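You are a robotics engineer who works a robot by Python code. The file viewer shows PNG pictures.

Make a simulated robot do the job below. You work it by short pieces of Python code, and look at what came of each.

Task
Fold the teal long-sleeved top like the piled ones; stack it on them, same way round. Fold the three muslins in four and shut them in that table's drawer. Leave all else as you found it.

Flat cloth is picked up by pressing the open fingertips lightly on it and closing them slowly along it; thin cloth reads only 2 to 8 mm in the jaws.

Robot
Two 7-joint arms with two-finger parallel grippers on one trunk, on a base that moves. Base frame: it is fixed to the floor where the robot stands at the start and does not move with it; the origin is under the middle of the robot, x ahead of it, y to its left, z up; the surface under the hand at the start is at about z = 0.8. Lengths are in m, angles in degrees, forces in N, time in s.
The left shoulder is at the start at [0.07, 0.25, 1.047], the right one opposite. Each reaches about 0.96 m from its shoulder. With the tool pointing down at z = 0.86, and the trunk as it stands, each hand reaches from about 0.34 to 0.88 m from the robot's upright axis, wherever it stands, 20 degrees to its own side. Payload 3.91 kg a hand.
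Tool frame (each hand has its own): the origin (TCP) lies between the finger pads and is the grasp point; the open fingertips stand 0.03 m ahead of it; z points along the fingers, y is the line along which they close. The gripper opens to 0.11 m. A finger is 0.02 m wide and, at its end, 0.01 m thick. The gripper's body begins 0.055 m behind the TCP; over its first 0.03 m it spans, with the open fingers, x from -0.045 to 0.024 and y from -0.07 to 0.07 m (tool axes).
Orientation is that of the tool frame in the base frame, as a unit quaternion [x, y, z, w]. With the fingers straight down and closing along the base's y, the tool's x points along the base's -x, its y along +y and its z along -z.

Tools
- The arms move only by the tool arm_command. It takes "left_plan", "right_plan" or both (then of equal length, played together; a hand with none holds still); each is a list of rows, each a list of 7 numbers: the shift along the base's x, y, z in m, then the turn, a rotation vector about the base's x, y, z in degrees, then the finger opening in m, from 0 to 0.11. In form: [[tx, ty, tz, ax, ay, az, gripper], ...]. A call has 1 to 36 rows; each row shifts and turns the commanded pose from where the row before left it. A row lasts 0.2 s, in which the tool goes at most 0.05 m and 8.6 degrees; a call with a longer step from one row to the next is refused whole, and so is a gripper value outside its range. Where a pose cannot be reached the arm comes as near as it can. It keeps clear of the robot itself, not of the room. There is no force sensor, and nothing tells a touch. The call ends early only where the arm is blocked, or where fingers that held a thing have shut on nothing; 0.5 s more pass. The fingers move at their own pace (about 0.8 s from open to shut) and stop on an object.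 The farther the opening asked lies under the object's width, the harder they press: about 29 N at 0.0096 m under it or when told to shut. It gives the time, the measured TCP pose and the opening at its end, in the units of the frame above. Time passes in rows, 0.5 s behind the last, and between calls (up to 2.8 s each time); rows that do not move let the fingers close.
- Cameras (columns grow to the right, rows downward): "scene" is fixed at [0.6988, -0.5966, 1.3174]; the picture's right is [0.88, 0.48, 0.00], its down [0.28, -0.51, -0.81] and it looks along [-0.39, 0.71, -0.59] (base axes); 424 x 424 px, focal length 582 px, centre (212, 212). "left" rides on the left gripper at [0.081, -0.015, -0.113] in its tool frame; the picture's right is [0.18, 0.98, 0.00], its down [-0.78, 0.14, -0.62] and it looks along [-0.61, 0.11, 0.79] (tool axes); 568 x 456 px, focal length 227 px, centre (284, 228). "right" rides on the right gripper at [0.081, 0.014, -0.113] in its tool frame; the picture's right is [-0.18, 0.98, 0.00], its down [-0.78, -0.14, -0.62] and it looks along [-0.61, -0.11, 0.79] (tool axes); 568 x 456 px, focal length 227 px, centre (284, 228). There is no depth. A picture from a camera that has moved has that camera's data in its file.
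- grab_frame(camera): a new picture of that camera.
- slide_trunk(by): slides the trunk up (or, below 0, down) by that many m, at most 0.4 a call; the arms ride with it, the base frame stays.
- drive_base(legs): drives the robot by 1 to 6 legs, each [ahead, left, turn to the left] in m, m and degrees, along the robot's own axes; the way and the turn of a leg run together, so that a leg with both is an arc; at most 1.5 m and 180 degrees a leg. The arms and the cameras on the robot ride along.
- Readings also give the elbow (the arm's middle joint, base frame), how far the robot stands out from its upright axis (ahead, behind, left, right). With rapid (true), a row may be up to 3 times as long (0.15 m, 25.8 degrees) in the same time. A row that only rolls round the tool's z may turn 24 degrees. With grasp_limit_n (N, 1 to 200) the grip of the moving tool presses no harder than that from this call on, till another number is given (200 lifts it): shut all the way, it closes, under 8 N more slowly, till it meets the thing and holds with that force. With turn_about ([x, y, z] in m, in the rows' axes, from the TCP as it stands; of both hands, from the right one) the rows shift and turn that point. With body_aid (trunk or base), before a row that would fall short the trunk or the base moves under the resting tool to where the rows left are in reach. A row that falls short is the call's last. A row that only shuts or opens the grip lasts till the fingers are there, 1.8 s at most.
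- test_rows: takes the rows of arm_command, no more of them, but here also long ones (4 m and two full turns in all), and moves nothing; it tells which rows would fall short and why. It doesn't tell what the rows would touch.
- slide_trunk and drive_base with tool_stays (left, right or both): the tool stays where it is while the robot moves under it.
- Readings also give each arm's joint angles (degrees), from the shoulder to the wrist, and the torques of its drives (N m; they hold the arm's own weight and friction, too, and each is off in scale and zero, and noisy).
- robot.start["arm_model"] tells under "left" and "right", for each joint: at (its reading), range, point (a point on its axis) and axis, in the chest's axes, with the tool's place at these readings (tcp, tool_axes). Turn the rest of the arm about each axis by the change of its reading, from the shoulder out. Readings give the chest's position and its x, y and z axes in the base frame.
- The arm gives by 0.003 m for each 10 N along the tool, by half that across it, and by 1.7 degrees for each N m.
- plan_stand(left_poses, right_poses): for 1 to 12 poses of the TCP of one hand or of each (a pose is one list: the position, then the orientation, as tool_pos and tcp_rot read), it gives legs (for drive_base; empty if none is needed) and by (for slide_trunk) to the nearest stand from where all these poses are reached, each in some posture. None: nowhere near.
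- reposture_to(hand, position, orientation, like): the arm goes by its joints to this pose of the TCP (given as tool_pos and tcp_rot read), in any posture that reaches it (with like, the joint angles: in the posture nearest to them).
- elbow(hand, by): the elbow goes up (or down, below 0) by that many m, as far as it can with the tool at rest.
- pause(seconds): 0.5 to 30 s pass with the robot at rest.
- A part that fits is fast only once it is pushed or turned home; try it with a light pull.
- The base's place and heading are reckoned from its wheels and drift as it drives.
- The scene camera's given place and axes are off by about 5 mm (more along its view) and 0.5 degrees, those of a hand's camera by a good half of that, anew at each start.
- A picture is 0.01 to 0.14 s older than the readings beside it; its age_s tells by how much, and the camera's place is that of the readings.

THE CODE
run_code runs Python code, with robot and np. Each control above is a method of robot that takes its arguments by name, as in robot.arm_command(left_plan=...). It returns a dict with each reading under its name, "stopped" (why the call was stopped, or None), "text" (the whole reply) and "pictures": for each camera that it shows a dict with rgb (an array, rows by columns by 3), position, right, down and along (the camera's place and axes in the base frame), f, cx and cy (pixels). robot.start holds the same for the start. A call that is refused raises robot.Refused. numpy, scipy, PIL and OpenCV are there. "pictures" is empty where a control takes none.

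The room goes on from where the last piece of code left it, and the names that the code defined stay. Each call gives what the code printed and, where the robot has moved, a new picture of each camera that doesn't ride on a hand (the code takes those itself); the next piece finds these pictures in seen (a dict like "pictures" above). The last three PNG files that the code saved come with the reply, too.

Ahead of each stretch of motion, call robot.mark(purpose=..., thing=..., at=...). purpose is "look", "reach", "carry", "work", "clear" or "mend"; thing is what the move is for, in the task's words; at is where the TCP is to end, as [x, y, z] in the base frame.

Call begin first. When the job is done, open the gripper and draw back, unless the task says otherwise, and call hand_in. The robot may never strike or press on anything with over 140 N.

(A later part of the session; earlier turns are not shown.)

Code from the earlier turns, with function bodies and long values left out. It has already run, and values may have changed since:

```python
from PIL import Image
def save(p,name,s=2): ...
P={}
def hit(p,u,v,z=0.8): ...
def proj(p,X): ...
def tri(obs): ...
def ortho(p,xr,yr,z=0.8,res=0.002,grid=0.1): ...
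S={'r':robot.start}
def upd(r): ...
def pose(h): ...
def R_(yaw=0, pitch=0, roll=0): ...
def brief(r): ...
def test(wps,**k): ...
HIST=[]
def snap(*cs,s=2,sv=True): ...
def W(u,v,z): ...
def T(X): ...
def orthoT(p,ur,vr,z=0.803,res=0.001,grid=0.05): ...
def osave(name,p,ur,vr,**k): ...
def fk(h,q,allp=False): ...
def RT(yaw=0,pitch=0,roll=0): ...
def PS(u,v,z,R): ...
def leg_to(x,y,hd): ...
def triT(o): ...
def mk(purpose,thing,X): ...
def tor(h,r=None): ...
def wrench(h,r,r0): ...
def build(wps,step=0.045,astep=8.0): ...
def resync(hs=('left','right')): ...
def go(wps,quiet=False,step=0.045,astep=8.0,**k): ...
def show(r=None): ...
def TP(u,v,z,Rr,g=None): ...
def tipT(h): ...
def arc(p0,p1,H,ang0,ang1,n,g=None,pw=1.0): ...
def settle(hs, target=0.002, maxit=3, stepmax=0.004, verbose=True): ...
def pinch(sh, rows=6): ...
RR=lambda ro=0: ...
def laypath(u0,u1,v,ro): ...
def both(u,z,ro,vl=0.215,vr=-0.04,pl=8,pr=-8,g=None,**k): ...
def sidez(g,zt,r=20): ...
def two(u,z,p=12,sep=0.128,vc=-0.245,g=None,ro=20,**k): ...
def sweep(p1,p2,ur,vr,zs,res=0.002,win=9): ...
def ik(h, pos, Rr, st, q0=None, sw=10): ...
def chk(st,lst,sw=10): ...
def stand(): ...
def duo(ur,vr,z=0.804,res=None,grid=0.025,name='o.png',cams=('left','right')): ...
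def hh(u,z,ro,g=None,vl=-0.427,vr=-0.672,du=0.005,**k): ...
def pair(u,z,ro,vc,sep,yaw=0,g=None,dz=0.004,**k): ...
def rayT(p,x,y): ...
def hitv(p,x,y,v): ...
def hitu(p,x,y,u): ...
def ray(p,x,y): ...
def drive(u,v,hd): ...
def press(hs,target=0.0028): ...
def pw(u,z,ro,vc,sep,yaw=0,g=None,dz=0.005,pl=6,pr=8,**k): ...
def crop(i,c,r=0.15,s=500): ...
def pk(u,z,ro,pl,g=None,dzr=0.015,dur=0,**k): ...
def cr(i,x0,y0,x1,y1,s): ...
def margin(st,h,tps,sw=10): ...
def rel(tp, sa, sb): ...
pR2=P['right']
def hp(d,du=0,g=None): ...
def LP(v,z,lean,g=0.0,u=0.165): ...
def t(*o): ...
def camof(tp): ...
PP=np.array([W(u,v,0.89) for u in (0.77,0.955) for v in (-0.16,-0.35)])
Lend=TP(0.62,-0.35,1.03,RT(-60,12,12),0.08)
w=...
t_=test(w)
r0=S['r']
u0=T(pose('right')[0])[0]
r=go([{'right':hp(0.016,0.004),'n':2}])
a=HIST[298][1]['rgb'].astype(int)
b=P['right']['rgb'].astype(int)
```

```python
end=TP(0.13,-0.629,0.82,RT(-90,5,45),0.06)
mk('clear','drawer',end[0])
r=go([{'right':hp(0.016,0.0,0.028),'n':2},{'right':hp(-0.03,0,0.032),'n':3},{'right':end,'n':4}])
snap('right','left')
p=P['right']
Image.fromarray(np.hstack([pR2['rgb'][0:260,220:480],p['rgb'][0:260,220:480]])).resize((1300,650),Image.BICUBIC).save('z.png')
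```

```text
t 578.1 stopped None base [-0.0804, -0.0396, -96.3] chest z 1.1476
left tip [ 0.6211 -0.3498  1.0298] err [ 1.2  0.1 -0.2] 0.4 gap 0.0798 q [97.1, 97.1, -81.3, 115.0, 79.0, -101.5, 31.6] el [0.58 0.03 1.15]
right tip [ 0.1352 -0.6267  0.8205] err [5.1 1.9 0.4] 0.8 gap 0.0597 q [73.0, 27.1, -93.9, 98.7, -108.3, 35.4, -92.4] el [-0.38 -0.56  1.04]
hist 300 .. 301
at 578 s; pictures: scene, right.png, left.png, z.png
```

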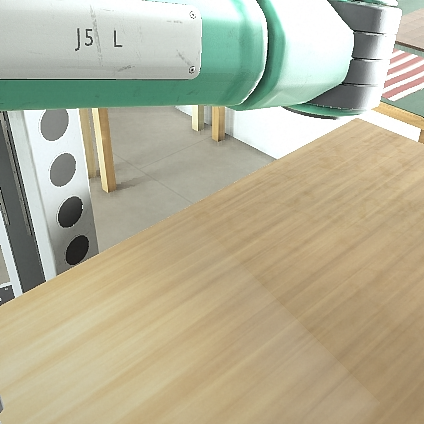

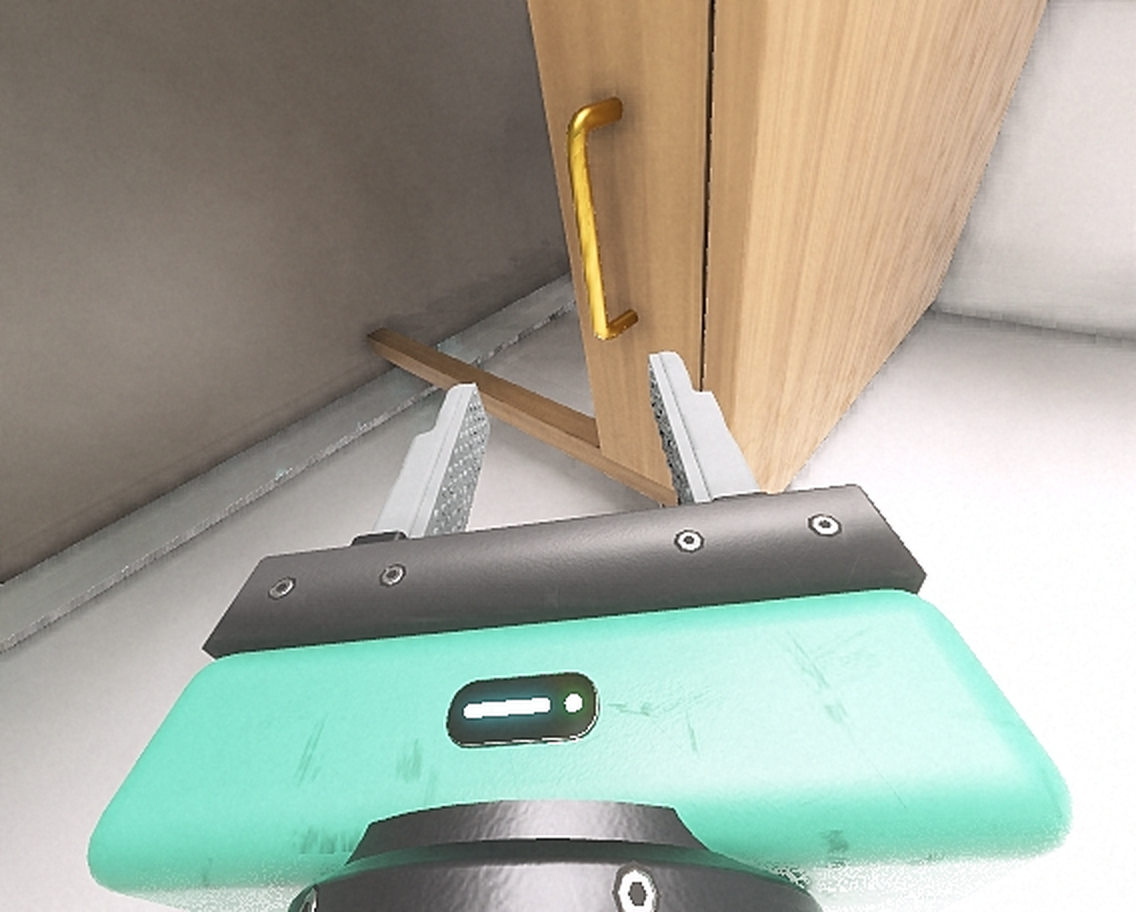

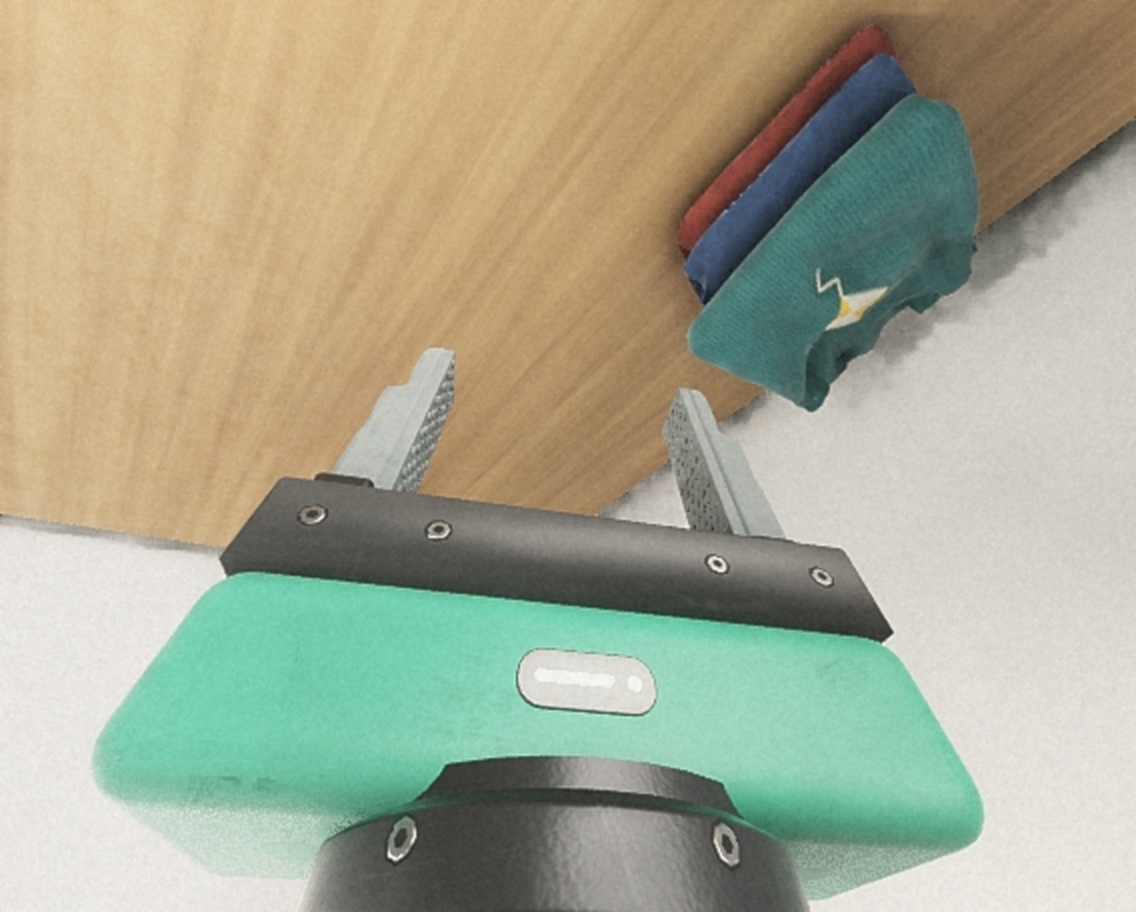

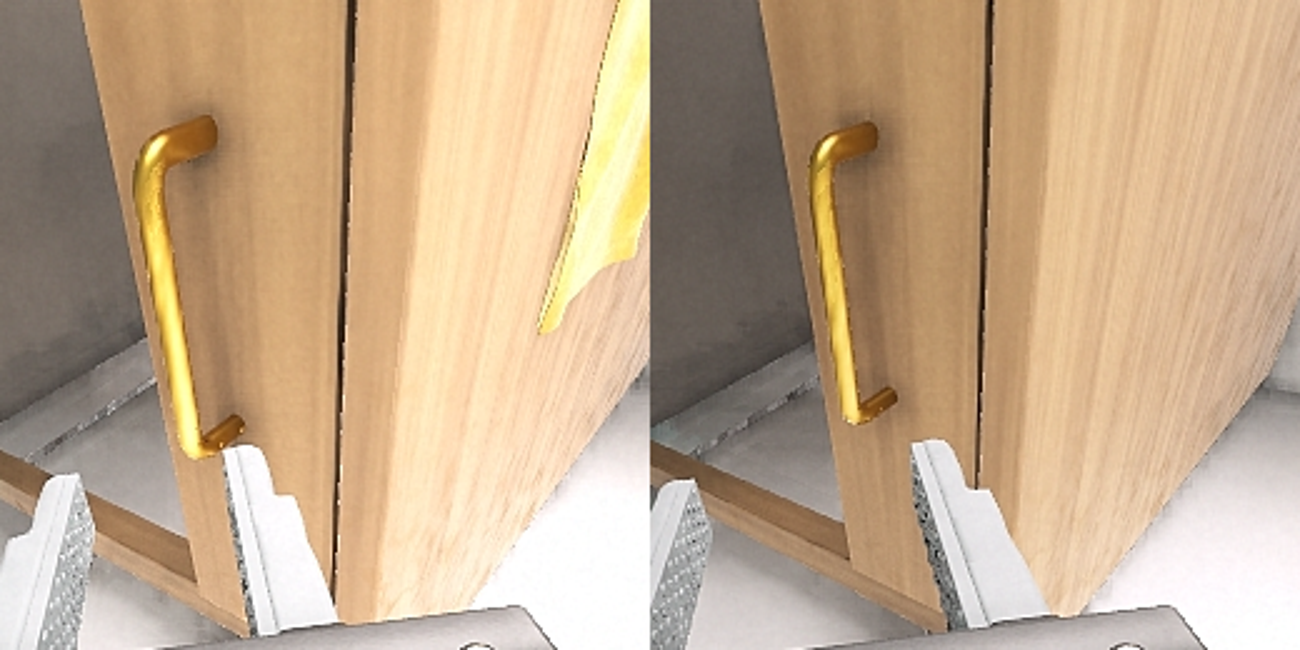

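```python
pl=P['left']
Image.fromarray(pl['rgb'][0:220,320:510]).resize((950,1100),Image.BICUBIC).save('z.png')
Image.fromarray(np.hstack([orthoT(pl,(0.70,1.02),(-0.42,-0.08),z=z,res=0.0006,grid=0.05) for z in (0.815,0.895)])).save('o.png')
```

```text
at 578 s; pictures: z.png, o.png
```

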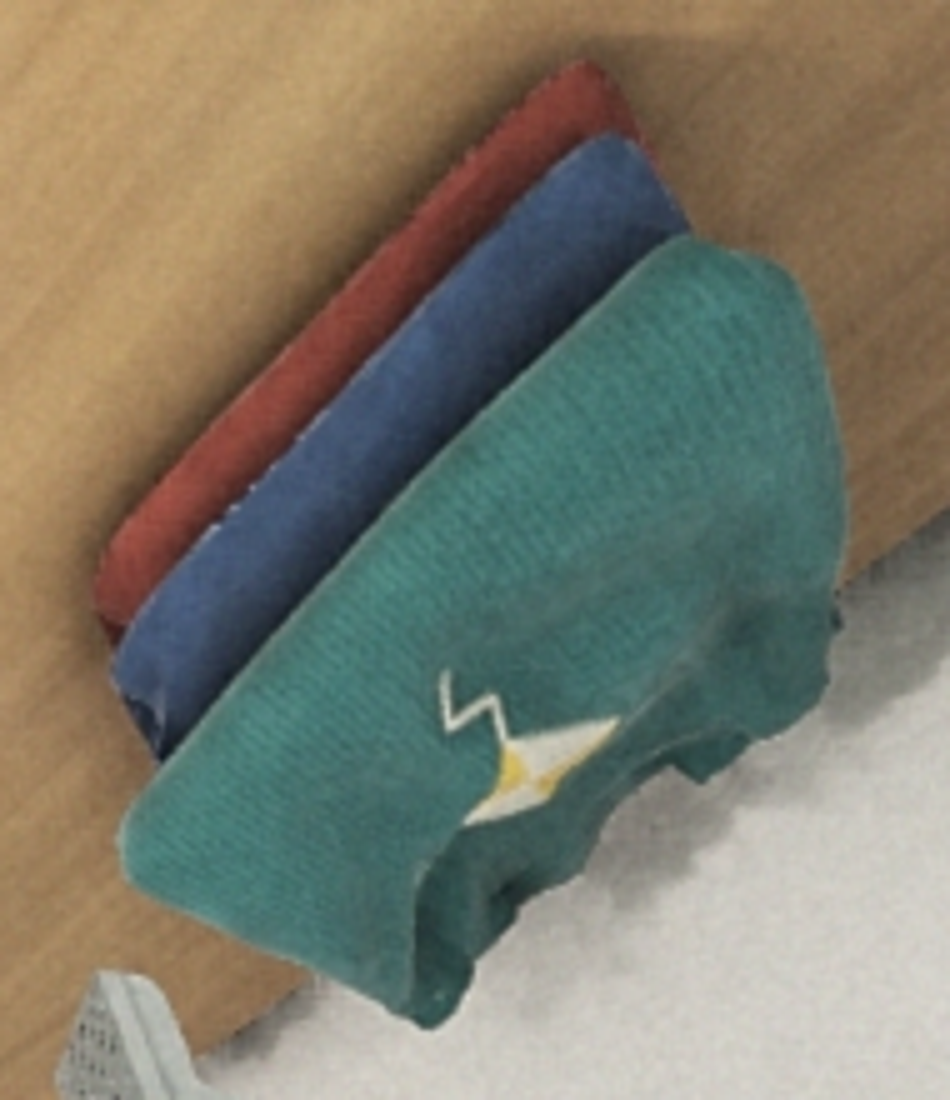

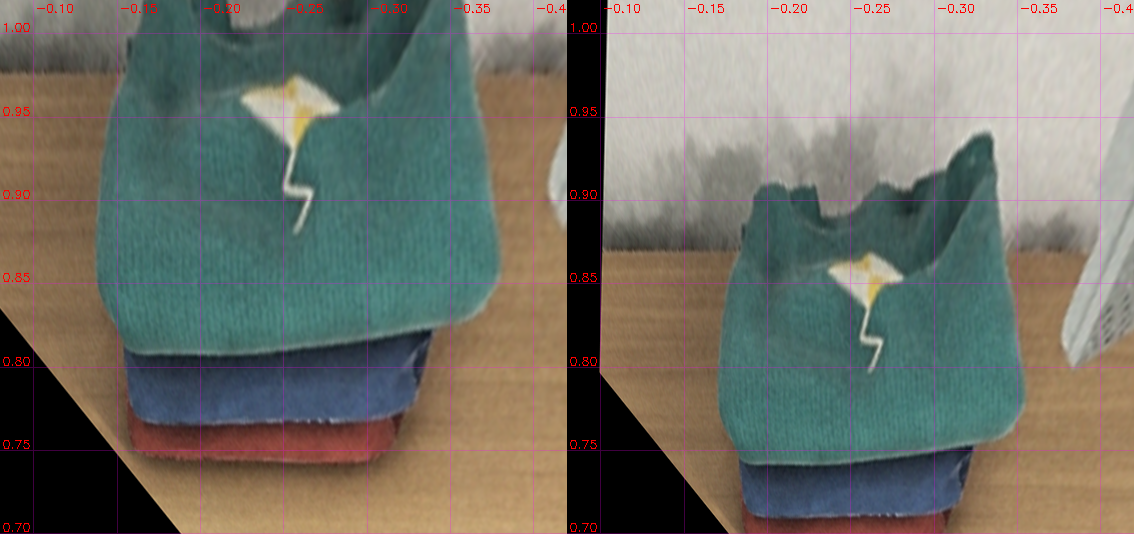

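Request:
hand_in()

```text
Handed in.
```

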